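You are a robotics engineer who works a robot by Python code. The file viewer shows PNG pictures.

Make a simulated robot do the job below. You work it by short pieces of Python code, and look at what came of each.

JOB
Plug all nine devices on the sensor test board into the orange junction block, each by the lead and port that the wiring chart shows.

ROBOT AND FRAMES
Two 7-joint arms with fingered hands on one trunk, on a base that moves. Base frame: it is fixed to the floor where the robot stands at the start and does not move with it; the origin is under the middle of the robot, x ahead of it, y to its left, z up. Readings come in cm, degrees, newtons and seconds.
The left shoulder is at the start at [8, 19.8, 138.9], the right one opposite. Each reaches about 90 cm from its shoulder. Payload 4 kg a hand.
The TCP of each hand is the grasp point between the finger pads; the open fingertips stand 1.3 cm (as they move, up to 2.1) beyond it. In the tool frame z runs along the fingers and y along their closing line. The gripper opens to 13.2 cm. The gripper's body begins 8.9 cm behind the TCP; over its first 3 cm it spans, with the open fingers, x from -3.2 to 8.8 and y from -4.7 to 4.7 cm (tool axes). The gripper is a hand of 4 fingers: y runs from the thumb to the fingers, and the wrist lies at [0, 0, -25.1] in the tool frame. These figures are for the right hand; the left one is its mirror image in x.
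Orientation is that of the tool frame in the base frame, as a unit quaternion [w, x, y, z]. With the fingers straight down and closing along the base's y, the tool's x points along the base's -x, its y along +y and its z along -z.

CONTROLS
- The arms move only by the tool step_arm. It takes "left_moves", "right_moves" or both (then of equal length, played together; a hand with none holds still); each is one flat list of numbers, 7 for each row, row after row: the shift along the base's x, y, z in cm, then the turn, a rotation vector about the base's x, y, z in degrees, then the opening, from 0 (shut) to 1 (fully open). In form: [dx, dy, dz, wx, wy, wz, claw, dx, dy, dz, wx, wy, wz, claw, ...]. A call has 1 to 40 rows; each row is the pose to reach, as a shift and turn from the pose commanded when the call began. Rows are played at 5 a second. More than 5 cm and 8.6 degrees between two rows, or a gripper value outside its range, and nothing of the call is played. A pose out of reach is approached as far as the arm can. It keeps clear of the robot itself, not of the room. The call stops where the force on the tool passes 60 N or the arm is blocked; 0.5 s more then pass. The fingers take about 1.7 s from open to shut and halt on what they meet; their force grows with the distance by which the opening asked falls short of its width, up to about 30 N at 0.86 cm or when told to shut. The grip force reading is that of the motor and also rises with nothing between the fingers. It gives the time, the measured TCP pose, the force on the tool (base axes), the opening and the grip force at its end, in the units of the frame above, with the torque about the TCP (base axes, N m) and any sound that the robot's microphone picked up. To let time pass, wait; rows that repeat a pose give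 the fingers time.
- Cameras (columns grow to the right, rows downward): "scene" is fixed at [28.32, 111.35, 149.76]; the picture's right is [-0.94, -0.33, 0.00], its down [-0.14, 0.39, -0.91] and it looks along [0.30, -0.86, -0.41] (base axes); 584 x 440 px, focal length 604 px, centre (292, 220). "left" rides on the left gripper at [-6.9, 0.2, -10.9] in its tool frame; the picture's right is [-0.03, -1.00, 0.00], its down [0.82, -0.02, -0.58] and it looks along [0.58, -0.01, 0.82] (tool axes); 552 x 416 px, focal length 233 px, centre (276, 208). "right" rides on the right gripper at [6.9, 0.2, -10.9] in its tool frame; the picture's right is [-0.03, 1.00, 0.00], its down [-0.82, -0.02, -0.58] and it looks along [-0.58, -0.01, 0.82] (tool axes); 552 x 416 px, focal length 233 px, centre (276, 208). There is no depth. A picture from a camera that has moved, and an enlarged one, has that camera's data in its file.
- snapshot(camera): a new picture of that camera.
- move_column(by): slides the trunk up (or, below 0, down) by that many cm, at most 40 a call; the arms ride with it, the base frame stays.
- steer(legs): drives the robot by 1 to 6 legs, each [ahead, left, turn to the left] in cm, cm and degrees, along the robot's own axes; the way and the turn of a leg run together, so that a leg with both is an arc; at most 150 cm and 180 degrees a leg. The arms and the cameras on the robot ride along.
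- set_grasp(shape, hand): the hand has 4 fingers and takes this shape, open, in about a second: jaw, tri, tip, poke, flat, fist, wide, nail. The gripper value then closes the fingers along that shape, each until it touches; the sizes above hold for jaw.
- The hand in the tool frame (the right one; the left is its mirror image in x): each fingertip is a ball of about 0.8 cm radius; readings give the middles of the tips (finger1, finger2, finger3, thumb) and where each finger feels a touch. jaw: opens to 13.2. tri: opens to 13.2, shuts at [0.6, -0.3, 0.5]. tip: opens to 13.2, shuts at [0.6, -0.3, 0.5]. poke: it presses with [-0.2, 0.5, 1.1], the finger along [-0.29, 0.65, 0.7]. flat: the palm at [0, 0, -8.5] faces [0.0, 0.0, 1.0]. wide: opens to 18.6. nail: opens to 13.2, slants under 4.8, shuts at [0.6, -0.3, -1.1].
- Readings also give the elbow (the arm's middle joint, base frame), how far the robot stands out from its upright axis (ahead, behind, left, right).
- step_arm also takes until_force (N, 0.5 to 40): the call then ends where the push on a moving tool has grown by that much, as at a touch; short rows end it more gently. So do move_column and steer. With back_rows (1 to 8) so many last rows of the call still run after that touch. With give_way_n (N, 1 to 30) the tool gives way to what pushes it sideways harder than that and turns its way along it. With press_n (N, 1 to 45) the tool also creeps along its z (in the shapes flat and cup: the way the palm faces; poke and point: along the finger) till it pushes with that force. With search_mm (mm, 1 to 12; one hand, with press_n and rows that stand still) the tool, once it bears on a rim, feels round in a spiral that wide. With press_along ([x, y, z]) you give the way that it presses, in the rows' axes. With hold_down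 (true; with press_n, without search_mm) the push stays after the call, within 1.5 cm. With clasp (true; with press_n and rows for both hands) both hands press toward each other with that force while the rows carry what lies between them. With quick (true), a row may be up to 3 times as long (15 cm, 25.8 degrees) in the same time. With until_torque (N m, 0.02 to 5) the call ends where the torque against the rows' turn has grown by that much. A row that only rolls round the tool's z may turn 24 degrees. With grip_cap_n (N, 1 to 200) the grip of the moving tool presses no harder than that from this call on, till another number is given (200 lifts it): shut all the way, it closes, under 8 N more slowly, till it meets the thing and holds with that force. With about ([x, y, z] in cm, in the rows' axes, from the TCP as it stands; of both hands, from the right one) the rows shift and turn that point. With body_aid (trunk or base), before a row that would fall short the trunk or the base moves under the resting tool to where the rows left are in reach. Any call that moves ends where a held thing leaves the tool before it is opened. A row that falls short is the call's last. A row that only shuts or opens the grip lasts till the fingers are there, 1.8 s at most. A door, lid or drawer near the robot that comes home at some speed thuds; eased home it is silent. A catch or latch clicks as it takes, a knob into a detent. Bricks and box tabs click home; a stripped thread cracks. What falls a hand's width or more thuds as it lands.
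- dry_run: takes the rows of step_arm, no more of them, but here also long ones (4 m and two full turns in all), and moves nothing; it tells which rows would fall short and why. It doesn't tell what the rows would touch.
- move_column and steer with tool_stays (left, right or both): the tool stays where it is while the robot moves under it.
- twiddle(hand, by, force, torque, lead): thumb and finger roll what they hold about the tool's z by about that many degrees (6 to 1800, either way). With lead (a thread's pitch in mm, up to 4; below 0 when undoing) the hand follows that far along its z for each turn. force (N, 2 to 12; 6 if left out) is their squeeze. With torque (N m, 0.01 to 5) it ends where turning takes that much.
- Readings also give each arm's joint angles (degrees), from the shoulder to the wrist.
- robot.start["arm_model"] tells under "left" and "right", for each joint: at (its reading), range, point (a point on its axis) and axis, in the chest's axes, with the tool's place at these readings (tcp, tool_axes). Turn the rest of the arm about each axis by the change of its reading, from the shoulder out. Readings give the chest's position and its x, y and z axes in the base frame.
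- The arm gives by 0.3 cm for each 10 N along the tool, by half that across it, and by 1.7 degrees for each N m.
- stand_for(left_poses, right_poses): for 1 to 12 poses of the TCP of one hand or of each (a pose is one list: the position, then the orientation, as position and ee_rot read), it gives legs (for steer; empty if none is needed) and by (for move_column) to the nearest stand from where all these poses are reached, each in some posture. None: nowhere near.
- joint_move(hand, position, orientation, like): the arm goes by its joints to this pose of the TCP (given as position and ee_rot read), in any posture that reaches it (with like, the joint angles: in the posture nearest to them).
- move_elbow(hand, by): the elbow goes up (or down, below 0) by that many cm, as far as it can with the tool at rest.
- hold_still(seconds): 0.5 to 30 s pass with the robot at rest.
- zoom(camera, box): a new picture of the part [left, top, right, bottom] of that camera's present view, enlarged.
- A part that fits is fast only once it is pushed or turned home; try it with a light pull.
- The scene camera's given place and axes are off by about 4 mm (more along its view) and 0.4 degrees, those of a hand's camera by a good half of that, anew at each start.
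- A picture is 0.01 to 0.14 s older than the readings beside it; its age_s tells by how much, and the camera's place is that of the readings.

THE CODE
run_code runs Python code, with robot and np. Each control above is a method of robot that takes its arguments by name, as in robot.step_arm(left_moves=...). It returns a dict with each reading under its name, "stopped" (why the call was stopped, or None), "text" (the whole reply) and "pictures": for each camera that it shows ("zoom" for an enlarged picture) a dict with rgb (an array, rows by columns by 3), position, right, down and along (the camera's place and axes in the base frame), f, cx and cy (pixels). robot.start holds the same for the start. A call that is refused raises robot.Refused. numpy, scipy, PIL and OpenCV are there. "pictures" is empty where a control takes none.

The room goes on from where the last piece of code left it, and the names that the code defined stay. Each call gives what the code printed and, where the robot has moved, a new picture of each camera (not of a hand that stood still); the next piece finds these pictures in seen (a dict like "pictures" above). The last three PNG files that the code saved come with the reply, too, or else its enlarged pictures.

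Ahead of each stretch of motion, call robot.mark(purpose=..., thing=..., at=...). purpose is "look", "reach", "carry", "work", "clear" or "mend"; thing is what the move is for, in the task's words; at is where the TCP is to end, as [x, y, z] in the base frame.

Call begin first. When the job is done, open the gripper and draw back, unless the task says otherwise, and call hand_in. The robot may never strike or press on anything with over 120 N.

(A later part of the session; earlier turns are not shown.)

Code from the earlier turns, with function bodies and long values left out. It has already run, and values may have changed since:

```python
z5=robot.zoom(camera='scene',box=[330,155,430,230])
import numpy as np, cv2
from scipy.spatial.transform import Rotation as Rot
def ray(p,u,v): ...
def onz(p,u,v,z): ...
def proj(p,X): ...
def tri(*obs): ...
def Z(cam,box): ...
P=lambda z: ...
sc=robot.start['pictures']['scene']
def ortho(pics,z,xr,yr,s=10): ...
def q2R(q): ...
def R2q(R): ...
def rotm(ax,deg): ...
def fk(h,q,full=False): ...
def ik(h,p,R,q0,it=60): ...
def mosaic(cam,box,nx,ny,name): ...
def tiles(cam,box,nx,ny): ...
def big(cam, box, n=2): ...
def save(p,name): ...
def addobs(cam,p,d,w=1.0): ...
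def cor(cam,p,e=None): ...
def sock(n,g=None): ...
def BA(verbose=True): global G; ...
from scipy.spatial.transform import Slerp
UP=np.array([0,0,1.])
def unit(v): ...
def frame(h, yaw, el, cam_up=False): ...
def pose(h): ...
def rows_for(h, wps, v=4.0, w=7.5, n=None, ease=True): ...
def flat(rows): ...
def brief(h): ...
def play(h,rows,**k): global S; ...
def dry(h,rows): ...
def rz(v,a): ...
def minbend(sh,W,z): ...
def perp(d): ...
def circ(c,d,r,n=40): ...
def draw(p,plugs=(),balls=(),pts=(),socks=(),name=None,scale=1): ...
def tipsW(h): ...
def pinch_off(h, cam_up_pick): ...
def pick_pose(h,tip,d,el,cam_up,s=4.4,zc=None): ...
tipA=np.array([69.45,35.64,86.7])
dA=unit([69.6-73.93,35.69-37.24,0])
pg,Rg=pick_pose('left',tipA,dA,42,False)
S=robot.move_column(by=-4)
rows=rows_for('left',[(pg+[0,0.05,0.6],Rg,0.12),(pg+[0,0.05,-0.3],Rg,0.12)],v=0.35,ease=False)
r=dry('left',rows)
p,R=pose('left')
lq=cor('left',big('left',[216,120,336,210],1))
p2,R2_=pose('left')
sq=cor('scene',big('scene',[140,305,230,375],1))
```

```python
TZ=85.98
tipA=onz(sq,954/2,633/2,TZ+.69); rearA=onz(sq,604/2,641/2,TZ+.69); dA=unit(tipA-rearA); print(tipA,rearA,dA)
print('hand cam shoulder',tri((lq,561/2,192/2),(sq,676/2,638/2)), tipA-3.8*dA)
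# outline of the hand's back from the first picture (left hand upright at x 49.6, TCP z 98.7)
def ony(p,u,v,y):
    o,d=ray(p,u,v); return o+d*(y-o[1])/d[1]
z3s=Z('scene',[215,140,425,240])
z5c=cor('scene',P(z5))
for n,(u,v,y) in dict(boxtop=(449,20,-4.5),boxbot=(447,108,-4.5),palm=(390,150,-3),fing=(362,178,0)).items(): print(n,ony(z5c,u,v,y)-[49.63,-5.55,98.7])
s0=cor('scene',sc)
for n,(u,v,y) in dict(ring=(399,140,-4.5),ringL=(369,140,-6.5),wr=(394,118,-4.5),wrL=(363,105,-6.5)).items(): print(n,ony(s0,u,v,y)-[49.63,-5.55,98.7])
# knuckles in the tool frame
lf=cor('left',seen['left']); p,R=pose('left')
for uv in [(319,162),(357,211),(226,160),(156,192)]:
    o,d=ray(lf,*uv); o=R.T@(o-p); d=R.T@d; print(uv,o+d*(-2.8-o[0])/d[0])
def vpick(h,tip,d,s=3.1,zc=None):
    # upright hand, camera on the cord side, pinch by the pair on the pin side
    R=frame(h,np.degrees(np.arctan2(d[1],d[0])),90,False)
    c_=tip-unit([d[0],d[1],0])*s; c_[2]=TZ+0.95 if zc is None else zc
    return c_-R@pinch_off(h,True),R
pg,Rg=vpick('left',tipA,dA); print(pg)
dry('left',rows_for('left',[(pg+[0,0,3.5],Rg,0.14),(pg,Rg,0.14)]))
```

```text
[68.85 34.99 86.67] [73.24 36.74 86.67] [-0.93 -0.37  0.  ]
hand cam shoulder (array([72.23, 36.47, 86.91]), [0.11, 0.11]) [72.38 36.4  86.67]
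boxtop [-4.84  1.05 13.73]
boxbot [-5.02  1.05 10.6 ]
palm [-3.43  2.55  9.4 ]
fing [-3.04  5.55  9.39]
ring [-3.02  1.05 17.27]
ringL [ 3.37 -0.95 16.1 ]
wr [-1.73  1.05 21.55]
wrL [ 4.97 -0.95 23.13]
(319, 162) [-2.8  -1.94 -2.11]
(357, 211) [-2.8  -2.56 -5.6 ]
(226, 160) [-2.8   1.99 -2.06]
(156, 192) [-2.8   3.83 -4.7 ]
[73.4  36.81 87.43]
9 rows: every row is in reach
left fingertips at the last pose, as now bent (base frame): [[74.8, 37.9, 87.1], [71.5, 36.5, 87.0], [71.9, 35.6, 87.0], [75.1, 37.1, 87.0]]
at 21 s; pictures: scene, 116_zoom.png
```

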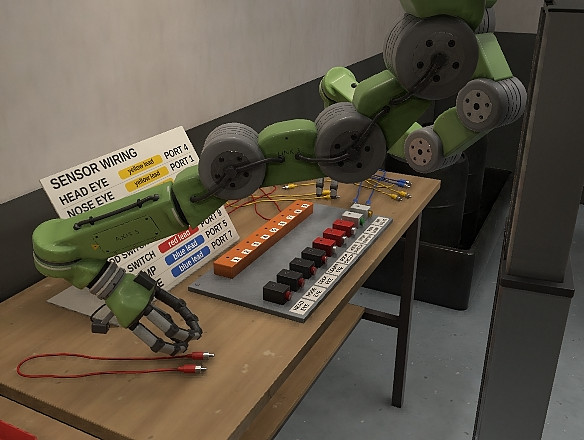

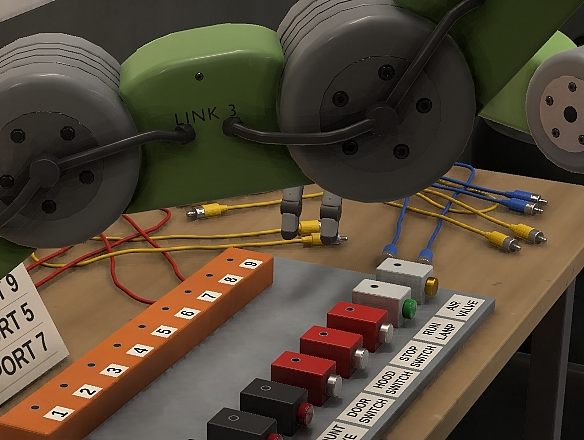

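```python
robot.mark(purpose='mend',thing='red lead, first plug: pinch its body',at=list(map(float,pg)))
play('left',rows_for('left',[(pg+[0,0,2.6],Rg,0.14)]))
lq=cor('left',big('left',[206,130,346,235],1)); draw(lq,plugs=[(tipA,dA)],balls=tipsW('left'),name='a.png',scale=2)
```

```text
left t 23.3 stopped None p [73.33 36.63 90.02] z [-0.   -0.01 -1.  ] F [0.3, 0.0, 0.6] gap 1.82 grip 0.1 q [22.4, -27.0, 70.3, 58.2, 135.3, 126.8, -135.6] chest [30.94, 2.9, 137.4]
    left joints allow a turn about the tool's z of: [40.0, -330.0]
at 23 s; pictures: scene, left, a.png
```

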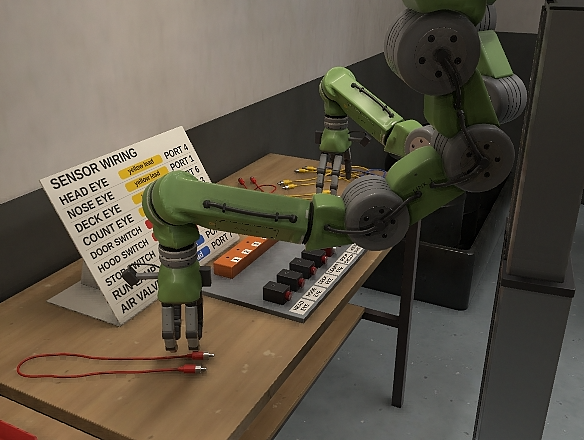

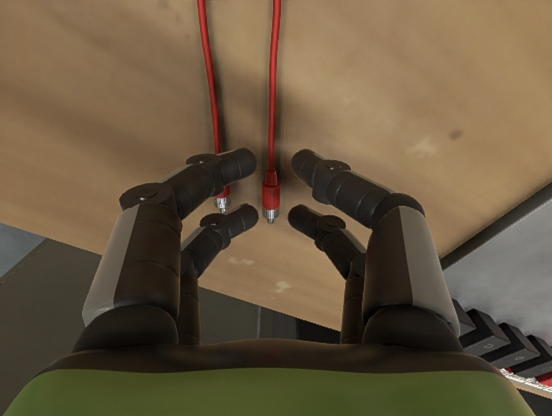

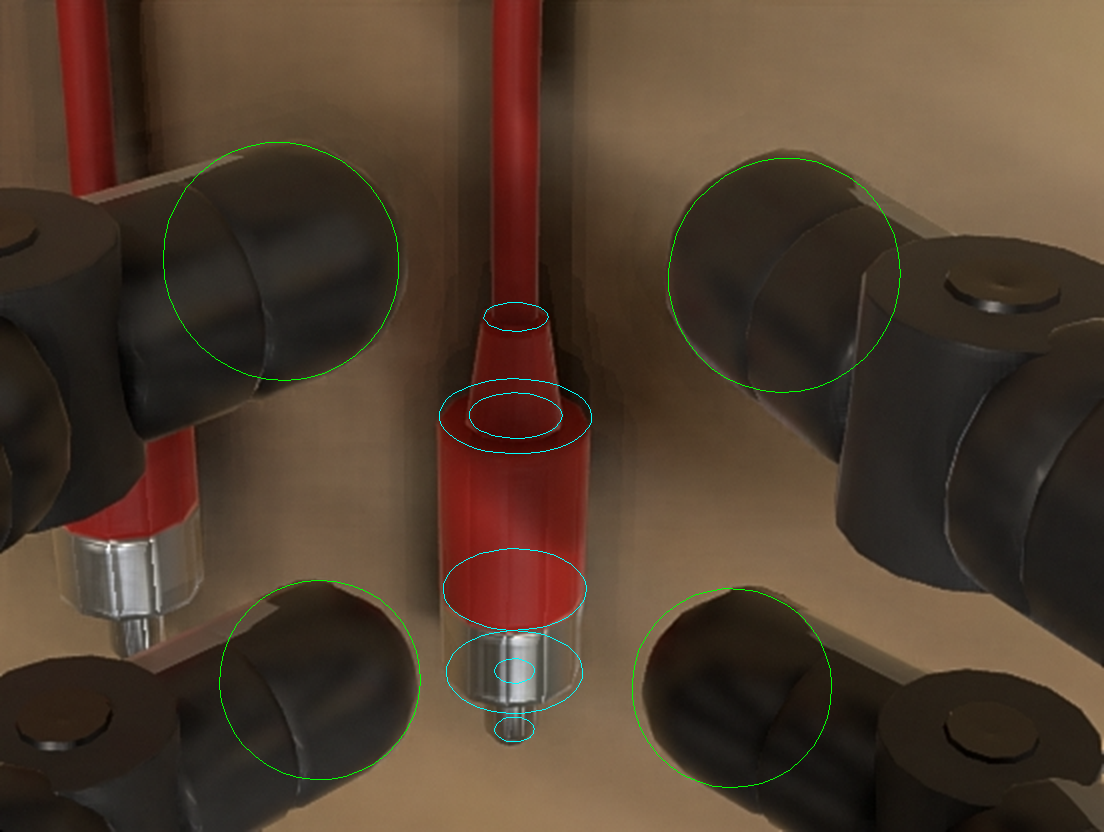

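```python
play('left',rows_for('left',[(pg+[0,0,0.8],Rg,0.14),(pg+[0,0,-0.3],Rg,0.14)],v=0.45,ease=False),until_force=2.5)
p,R=pose('left'); print(p-pg)
lq=cor('left',big('left',[206,140,346,245],1)); draw(lq,plugs=[(tipA,dA)],name='a.png',scale=2)
if abs(p[2]-pg[2])<0.25:
    play('left',[[0,0,0,0,0,0,0.045]]*2,grip_cap_n=20); print(S['left_fingertips'])
    lq=cor('left',big('left',[206,140,346,245],1)); draw(lq,plugs=[(tipA,dA)],name='b.png',scale=2)
sq=cor('scene',big('scene',[140,320,230,390],1)); draw(sq,plugs=[(tipA,dA)],name='c.png',scale=2)
```

```text
left t 25.5 stopped stopped in row 7 (left hand): the force on the tool changed by as much as was asked; the commanded pose now lies on the row's line, as far along as the tool got p [73.42 36.84 87.54] z [ 0.  0. -1.] F [0.6, 0.2, 0.1] gap 1.85 grip 0.1 q [22.3, -25.5, 65.5, 58.4, 138.1, 121.5, -131.9] chest [30.99, 2.92, 137.39]
    left joints allow a turn about the tool's z of: [40.0, -320.0]
    stopped in row 7 (left hand): the force on the tool changed by as much as was asked; the commanded pose now lies on the row's line, as far along as the tool got
[0.02 0.03 0.11]
left t 26.8 stopped None p [73.39 36.85 87.55] z [ 0.  0. -1.] F [-0.3, 0.0, 0.0] gap 0.92 grip 14.1 q [22.3, -25.5, 65.5, 58.4, 138.1, 121.4, -131.8] chest [30.95, 2.91, 137.4]
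    left_touch: [-, [1.8, 0.7, 0.57], [1.79, -0.64, 0.45], -]
    left joints allow a turn about the tool's z of: [40.0, -320.0]
[[-1.85, 0.36, 0.19], [1.82, 1.21, 0.34], [1.77, -1.14, 0.43], [-1.79, -0.53, 0.18]]
at 27 s; pictures: scene, left, a.png, b.png, c.png
```

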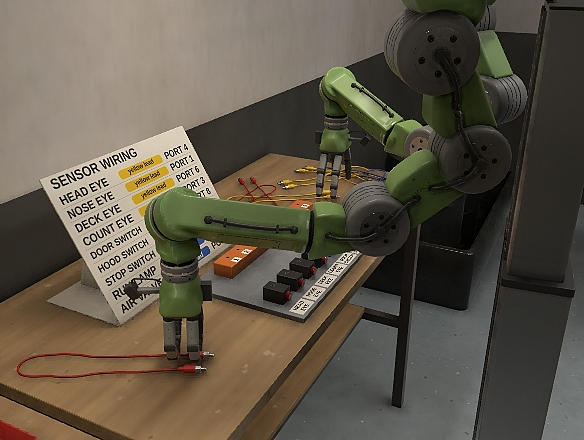

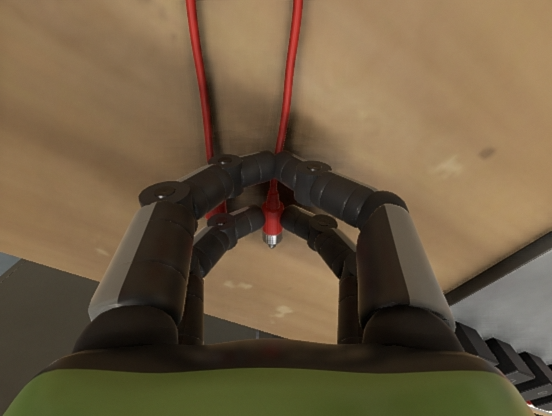

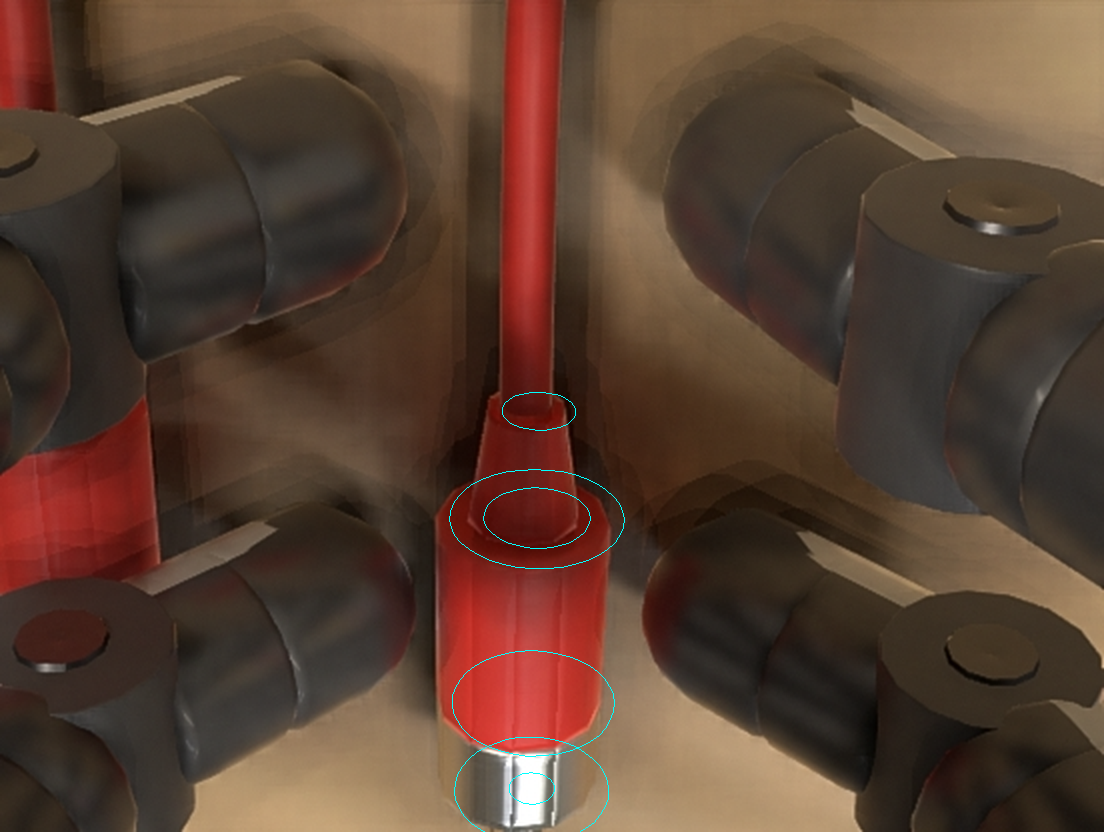

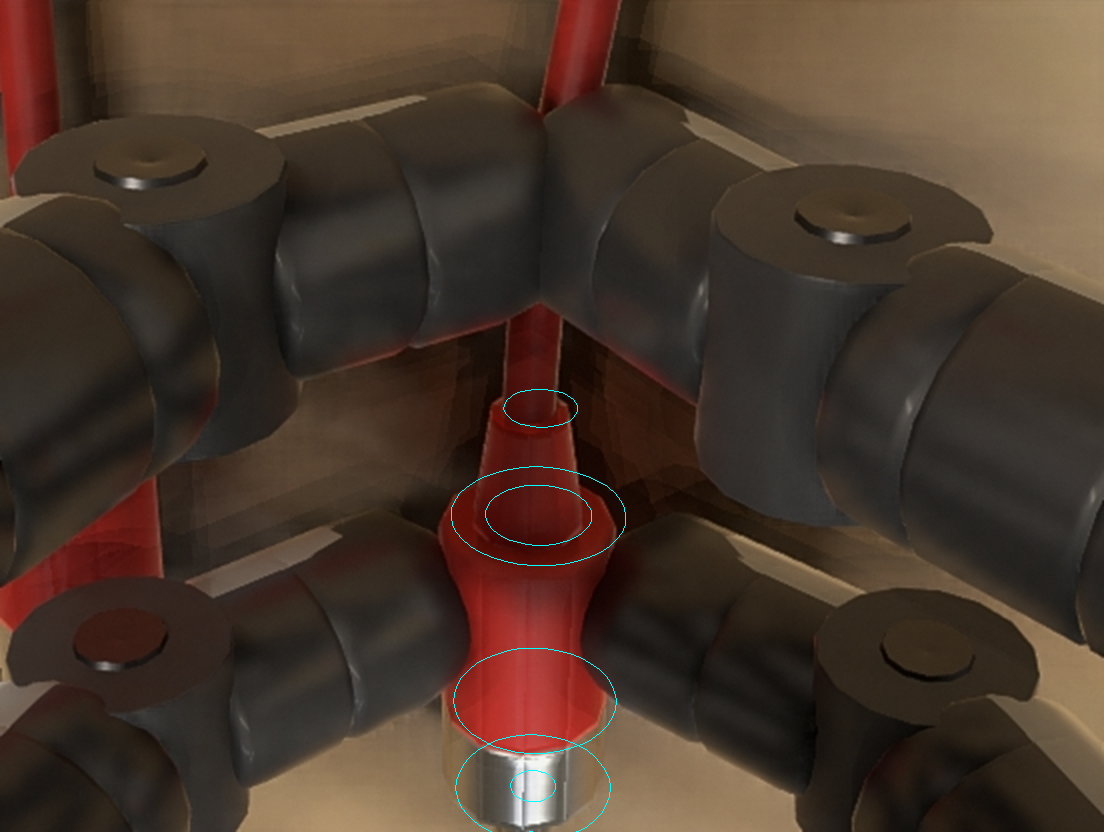

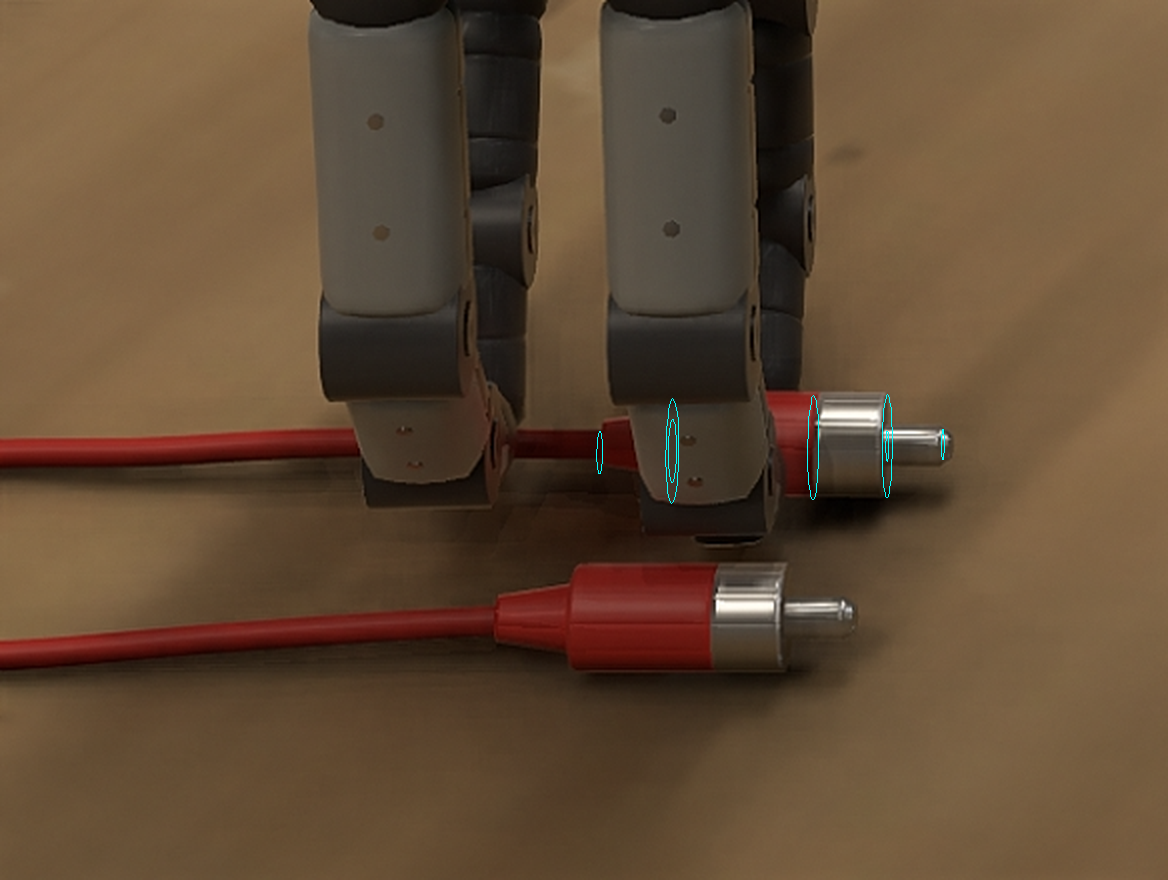

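```python
robot.mark(purpose='carry',thing='red lead, first plug to port 2',at=list(map(float,sock(2)+[0,0,4])))
p,R=pose('left')
play('left',[[0,0,0.8*i,0,0,0,0.045] for i in range(1,5)])
print(S['left_fingertips'])
p2,R2_=pose('left')
lq=cor('left',big('left',[206,160,346,265],1)); draw(lq,plugs=[(tipA+p2-p,dA)],name='a.png',scale=2)
sq=cor('scene',big('scene',[140,305,230,375],1)); draw(sq,plugs=[(tipA+p2-p,dA)],name='b.png',scale=2)
```

```text
left t 28.1 stopped None p [73.42 36.83 90.64] z [ 0.01  0.01 -1.  ] F [0.5, 1.1, -0.5] gap 0.46 grip 0.1 q [22.5, -27.5, 71.0, 58.8, 134.4, 127.5, -135.7] chest [30.94, 2.9, 137.4]
    left_touch: [-, [1.8, 0.74, 0.81], [1.8, -0.68, 0.65], -]
    left joints allow a turn about the tool's z of: [40.0, -330.0]
[[-1.8, 0.59, 0.3], [1.87, 1.25, 0.54], [1.85, -1.33, 0.57], [-1.89, -0.6, 0.41]]
at 28 s; pictures: scene, left, a.png, b.png
```

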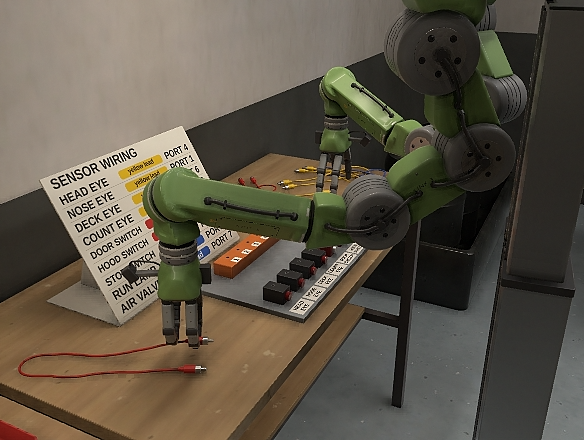

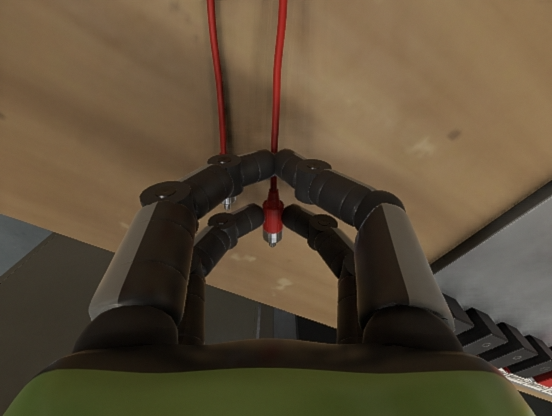

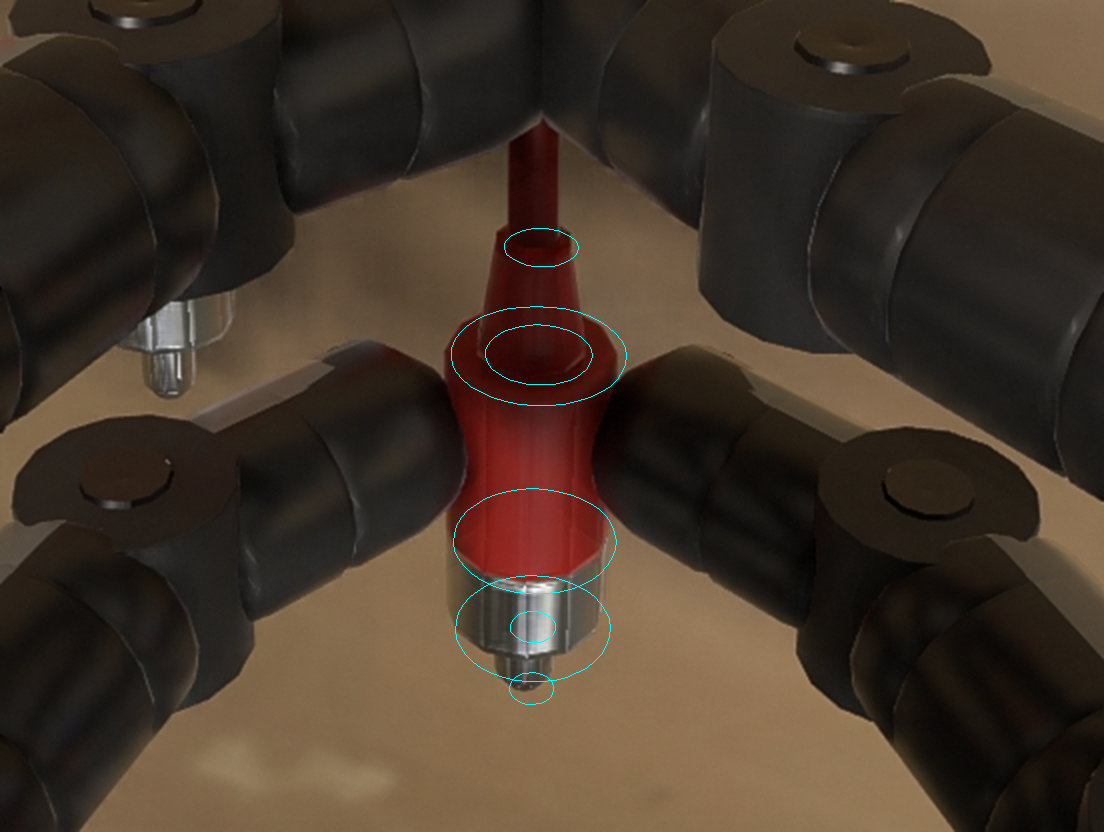

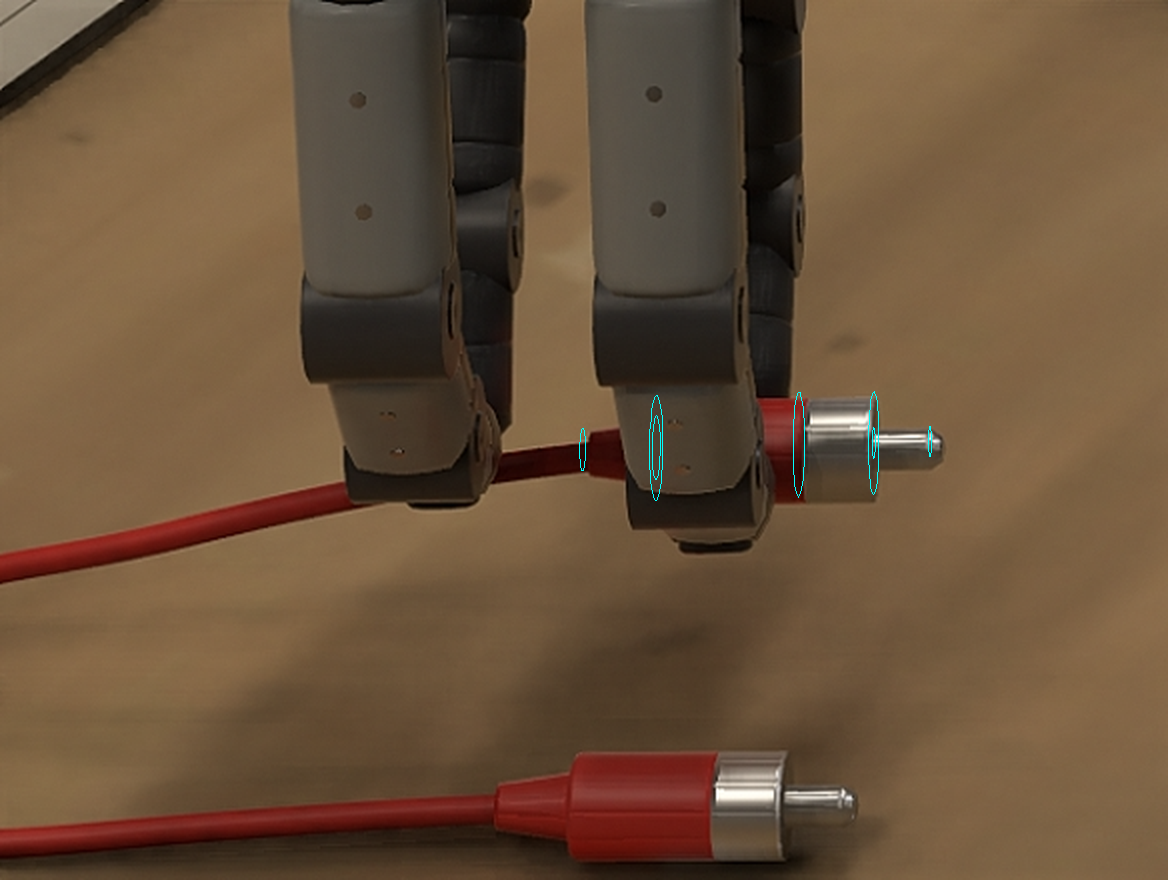

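```python
play('left',[[0,0,0.3,0,0,0,0.0],[0,0,0.6,0,0,0,0.0],[0,0,0.9,0,0,0,0.0],[0,0,1.2,0,0,0,0.0]],grip_cap_n=20)
print(S['left_fingertips'])
p2,R2_=pose('left')
lq=cor('left',big('left',[206,160,346,265],1)); draw(lq,plugs=[(tipA+p2-p,dA)],name='a.png',scale=2)
sq=cor('scene',big('scene',[140,305,230,375],1)); draw(sq,plugs=[(tipA+p2-p,dA)],name='b.png',scale=2)
```

```text
left t 29.4 stopped None p [73.38 36.98 91.77] z [ 0.01  0.01 -1.  ] F [0.3, 0.2, -0.4] gap 0.01 grip 15.2 q [22.5, -27.9, 73.1, 58.5, 132.9, 129.8, -137.2] chest [30.95, 2.9, 137.4]
    left joints allow a turn about the tool's z of: [40.0, -330.0]
[[-1.78, 0.54, 0.4], [1.77, 0.52, 0.32], [1.8, -0.49, 0.21], [-1.81, -0.46, 0.4]]
at 30 s; pictures: scene, left, a.png, b.png
```

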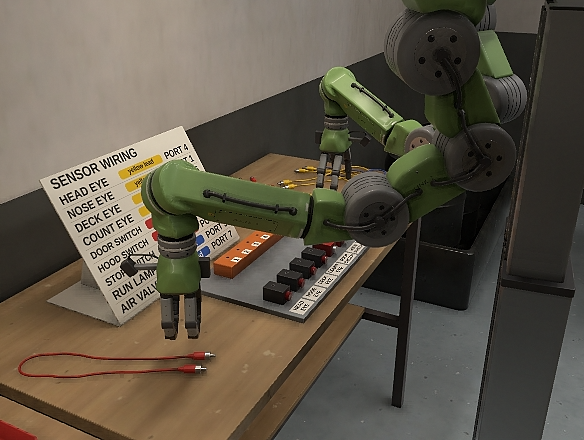

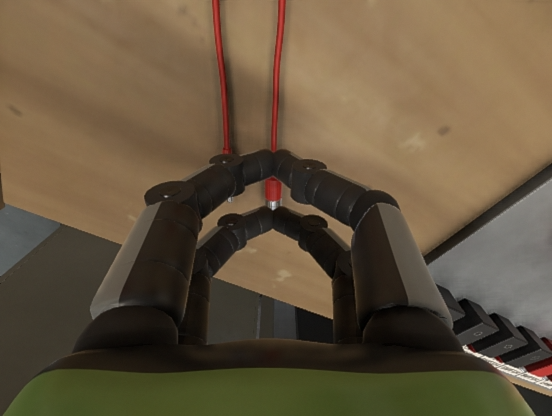

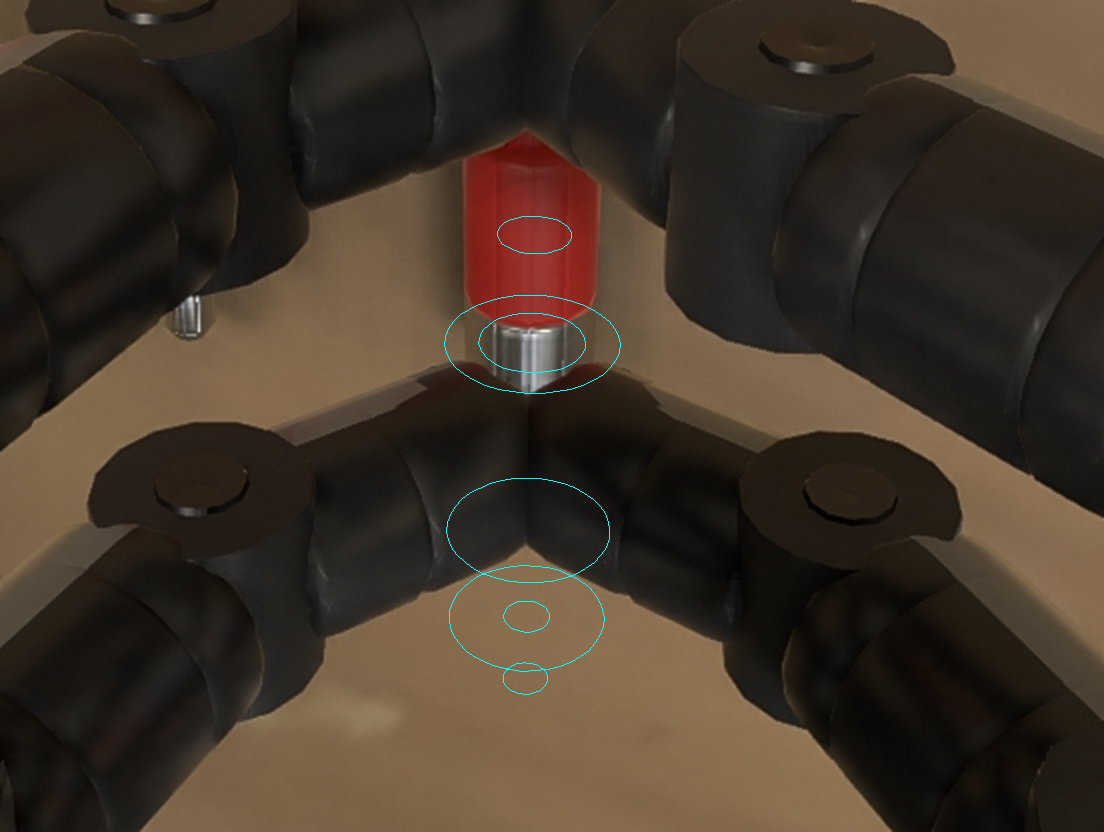

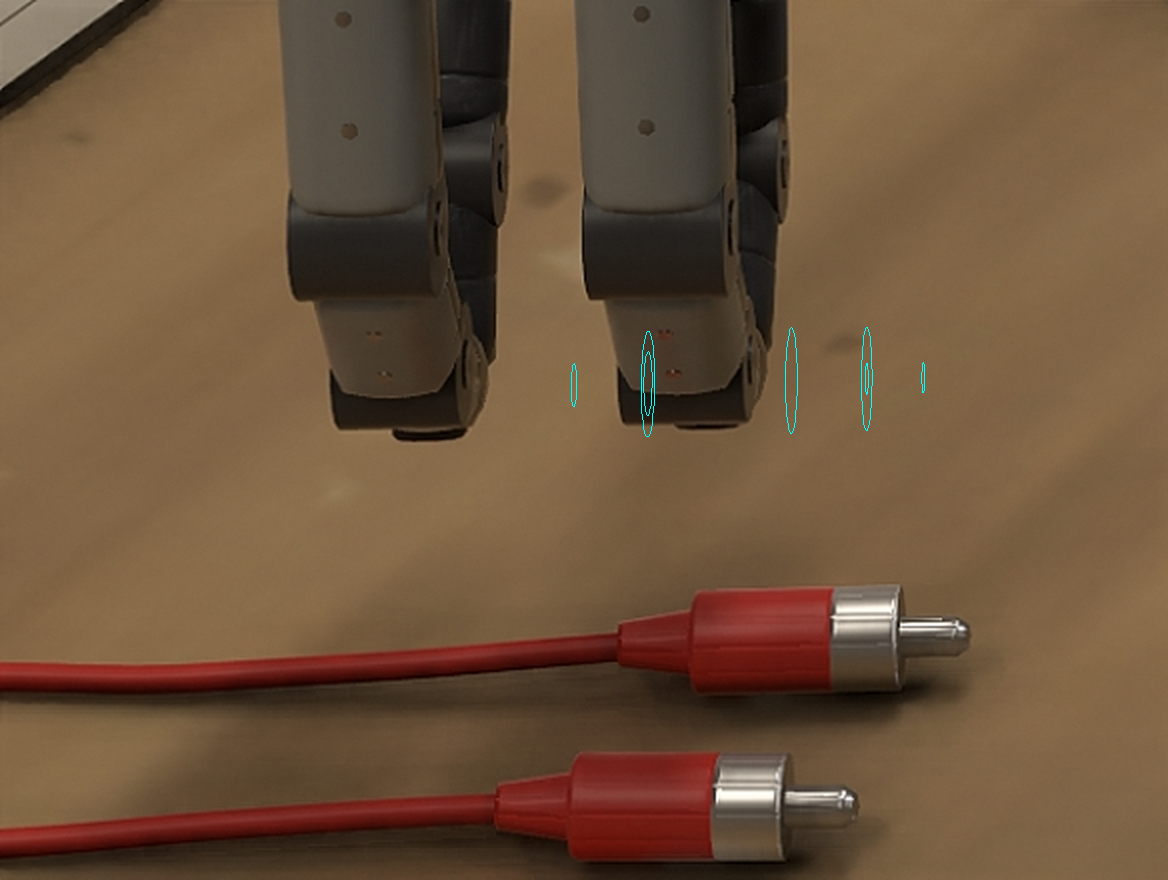

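```python
tipA=onz(sq,971/2,636/2,TZ+.69); rearA=onz(sq,620/2,646/2,TZ+.69); dA=unit(tipA-rearA); print(tipA,dA)
pg,Rg=vpick('left',tipA,dA,s=3.0)
robot.mark(purpose='mend',thing='red lead, first plug: pinch it deeper',at=list(map(float,pg)))
rows=rows_for('left',[(pg+[0,0,2.5],Rg,0.14),(pg+[0,0,0.35],Rg,0.14)],v=0.8,ease=False)
play('left',rows)
play('left',[[0,0,0,0,0,0,0.14]]*4,press_n=4)
p,R=pose('left'); print(p-pg,tipsW('left'))
lq=cor('left',big('left',[206,150,346,255],1)); draw(lq,plugs=[(tipA,dA)],name='a.png',scale=2)
```

```text
[68.61 34.97 86.67] [-0.92 -0.38  0.  ]
left t 31.2 stopped None p [73.13 36.61 87.79] z [-0.01  0.   -1.  ] F [0.2, -0.7, 0.2] gap 1.82 grip 0.1 q [22.2, -25.8, 66.2, 58.4, 137.1, 122.9, -132.5] chest [30.97, 2.91, 137.4]
    left joints allow a turn about the tool's z of: [40.0, -320.0]
left t 32.2 stopped None p [73.16 36.72 87.39] z [-0.  0. -1.] F [-0.3, -1.6, 5.0] gap 1.86 grip 0.0 q [22.3, -25.6, 65.5, 58.4, 137.7, 122.1, -132.2] chest [30.9, 2.85, 137.41]
    left_touch: [-, [1.77, 1.63, 1.51], [1.7, -1.62, 1.41], [-2.06, -1.9, 1.45]]
    left joints allow a turn about the tool's z of: [40.0, -320.0]
[ 0.11 -0.08 -0.04] [[74.25 38.99 86.91]
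 [70.84 37.64 86.94]
 [72.08 34.48 86.8 ]
 [75.48 35.93 86.97]]
at 32 s; pictures: scene, left, a.png
```

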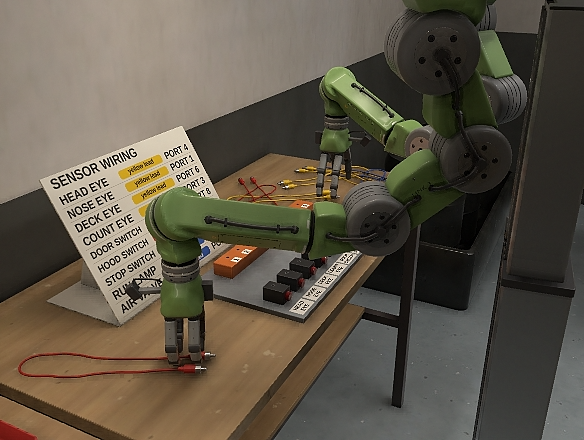

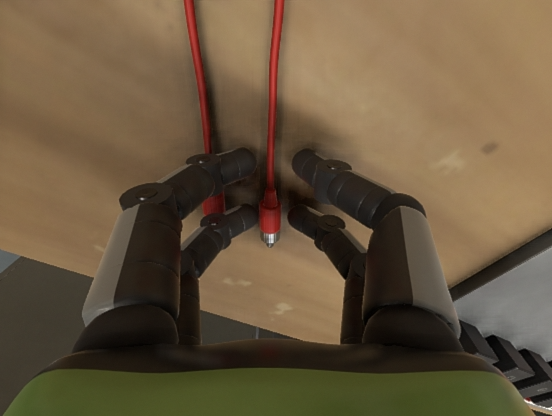

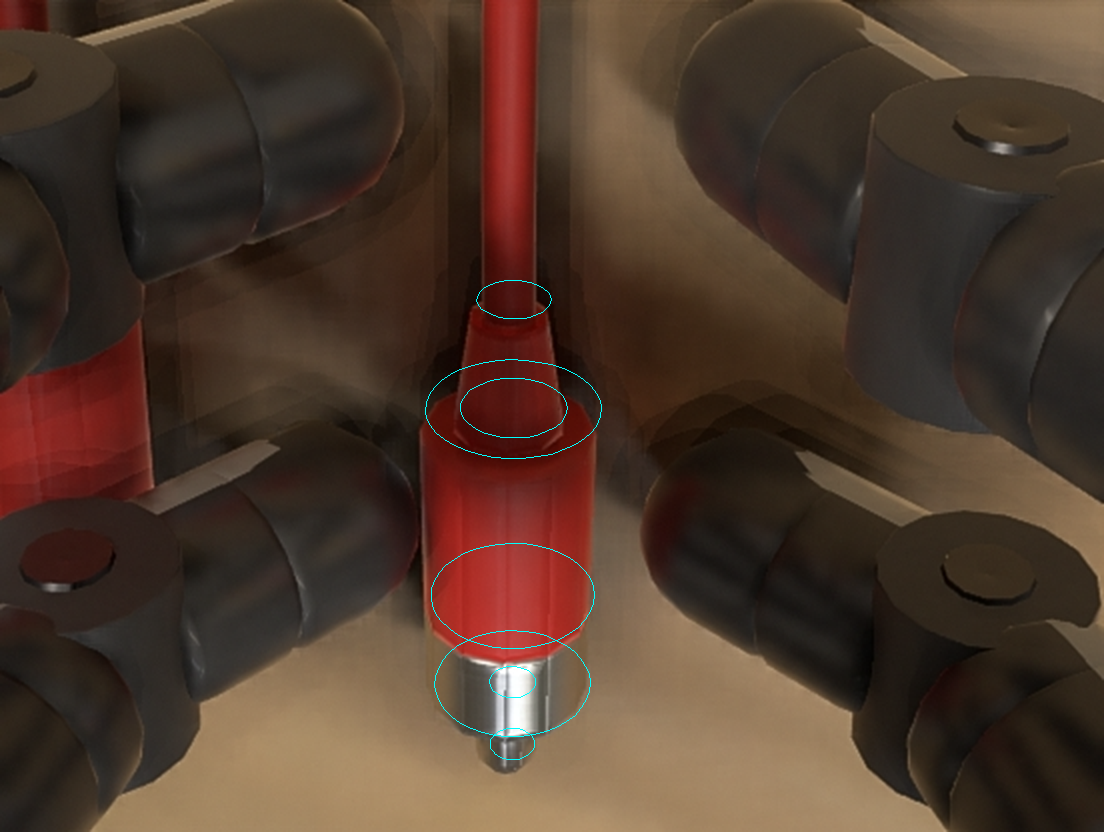

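```python
play('left',[[0,0,0,0,0,0,0.0]]*3,press_n=4,grip_cap_n=7)
p,R=pose('left'); print(p-pg,S['left_fingertips'])
lq=cor('left',big('left',[206,150,346,255],1)); draw(lq,plugs=[(tipA,dA)],name='a.png',scale=2)
```

```text
left t 33.3 stopped None p [73.28 36.64 87.51] z [-0.  0. -1.] F [-1.4, -0.2, 6.0] gap 0.02 grip 0.2 q [22.1, -25.5, 65.6, 58.4, 137.6, 122.2, -132.1] chest [30.82, 2.8, 137.42]
    left_touch: [[-1.89, 0.7, 1.72], -, -, [-1.88, -0.86, 1.63]]
    left joints allow a turn about the tool's z of: [40.0, -320.0]
[ 0.23 -0.16  0.08] [[-1.84, 0.82, 0.66], [1.86, 1.46, 0.52], [1.73, -1.44, 0.52], [-1.85, -0.69, 0.74]]
at 33 s; pictures: scene, left, a.png
```

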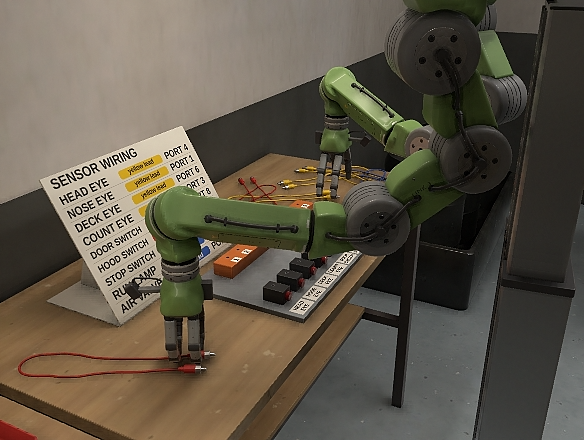

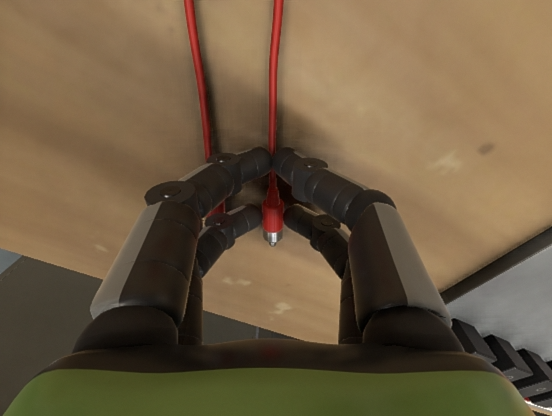

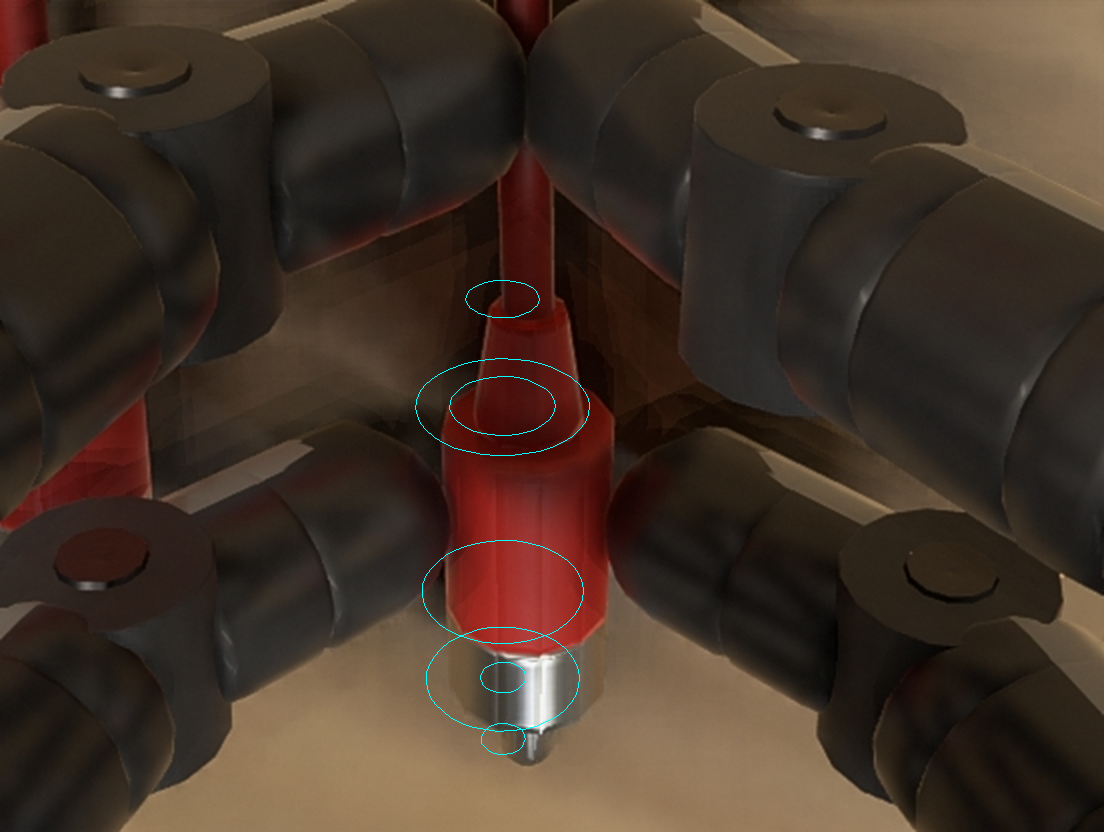

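```python
play('left',[[0,0,0,0,0,0,0.0]]*4,press_n=4)
p,R=pose('left'); print(p-pg,S['left_fingertips'])
lq=cor('left',big('left',[206,150,346,255],1)); draw(lq,plugs=[(tipA,dA)],name='a.png',scale=2)
```

```text
left t 34.7 stopped None p [73.26 36.67 87.52] z [-0.  0. -1.] F [-0.6, -1.1, 5.0] gap 0.02 grip 6.8 q [22.3, -25.6, 65.7, 58.5, 137.6, 122.2, -132.2] chest [30.86, 2.81, 137.42]
    left_touch: [[-1.9, 0.65, 1.64], [1.8, 0.54, 0.72], [1.82, -0.53, 0.57], [-1.86, -0.72, 1.65]]
    left joints allow a turn about the tool's z of: [40.0, -320.0]
[ 0.21 -0.13  0.09] [[-1.85, 0.7, 0.77], [1.78, 1.25, 0.52], [1.8, -1.2, 0.54], [-1.79, -0.57, 0.76]]
at 35 s; pictures: scene, a.png
```

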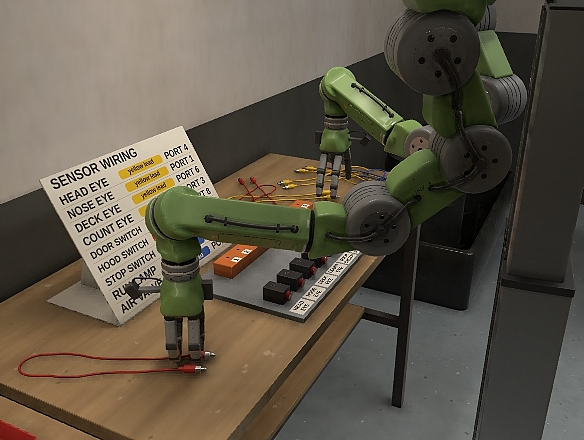

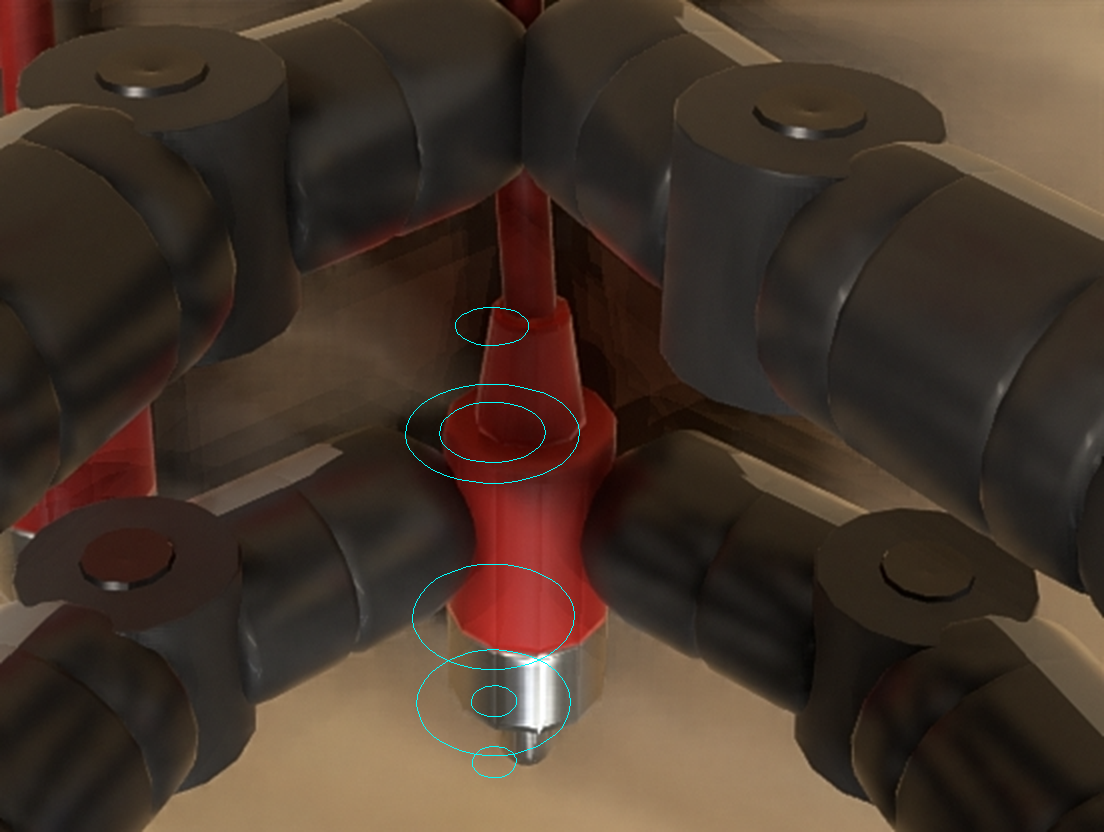

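```python
robot.mark(purpose='carry',thing='red lead, first plug to port 2',at=list(map(float,sock(2)+[0,0,4])))
play('left',[[0,0,0.8*i,0,0,0,0.0] for i in range(1,5)])
print(S['left_fingertips'])
def totool(h,pic):
    # the picture's camera in the tool frame (fixed mount, with the fitted offsets)
    p0=robot.start['pictures'][h]; P0=np.array(robot.start[h+'_position']); R0_=q2R(robot.start[h+'_ee_rot'])
    o=dict(pic); o['position']=R0_.T@(p0['position']-P0)
    for k in('right','down','along'): o[k]=R0_.T@p0[k]
    return cor(h,o)
def handview(h,box=(221,165,331,265),n=1): return totool(h,big(h,list(box),n))
hv=handview('left'); print({k:hv[k] for k in('position','right','down','along')})
draw(hv,plugs=[(np.array([4.8,0,0.85]),np.array([1.,0,0]))],balls=np.array(S['left_fingertips']),name='a.png',scale=2)
sq=cor('scene',big('scene',[140,305,230,375],1)); draw(sq,name='b.png',scale=2)
def ins_pose(h,target,heading,tip_t,d_t,up=0.0,lean=0.0):
    # tool pose that stands the held plug upright with its tip 'up' above target
    R=frame(h,heading,0,True); ax=np.cross(R@d_t,-UP); s_=np.linalg.norm(ax)
    if s_>1e-6: R=rotm(ax,np.degrees(np.arctan2(s_,(R@d_t)@-UP)))@R
    side=np.array([-np.sin(np.radians(heading)),np.cos(np.radians(heading)),0])
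    R=rotm(side,lean)@R
    return target+UP*up-R@tip_t,R
tip_t,d_t=np.array([4.8,0,0.85]),np.array([1.,0,0])
ph,Rh=ins_pose('left',sock(2),-35,tip_t,d_t,up=2.0,lean=3); print(ph,Rh)
p,R=pose('left')
def mid(Ra,Rb,t): return Slerp([0,1],Rot.from_matrix([Ra,Rb]))(t).as_matrix()
rows=rows_for('left',[([73,27,97.5],mid(R,Rh,0.35),0),([77,9,100],mid(R,Rh,0.85),0),(ph,Rh,0)],v=3.0,w=6.5); dry('left',rows)
```

```text
left t 35.9 stopped None p [72.92 36.82 90.42] z [-0.01  0.   -1.  ] F [-0.7, -0.1, -1.2] gap 0.02 grip 7.1 q [22.3, -27.8, 71.0, 58.9, 133.9, 128.2, -136.0] chest [30.91, 3.0, 137.49]
    left_touch: [-, [1.79, 0.66, 0.71], [1.79, -0.62, 0.79], -]
    left joints allow a turn about the tool's z of: [40.0, -330.0]
[[-1.85, 0.7, 0.77], [1.78, 1.25, 0.52], [1.8, -1.2, 0.54], [-1.79, -0.57, 0.76]]
{'position': array([ -7.13,   0.01, -11.18]), 'right': array([-0.02, -1.  ,  0.  ]), 'down': array([ 0.81, -0.02, -0.58]), 'along': array([ 0.58, -0.01,  0.82])}
[78.12  3.57 97.06] [[-0.04  0.57  0.82]
 [ 0.03  0.82 -0.57]
 [-1.    0.   -0.05]]
18 rows: left hand would fall short: row 8, 9, 10, 11, 12, 13, 14, 15, 16, 17, 18 (row 8: joint 5 at its end (1 is at the shoulder); short by 0.8 cm and 2.0 degrees; another posture of the arm reaches the last pose; with body_aid the robot looks for a place from which the rows are in reach)
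left fingertips at the last pose, as now bent (base frame): [[79.4, 3.6, 99.0], [79.3, 4.2, 95.4], [78.0, 2.2, 95.4], [78.6, 2.5, 99.0]]
at 36 s; pictures: scene, left, a.png, b.png
```

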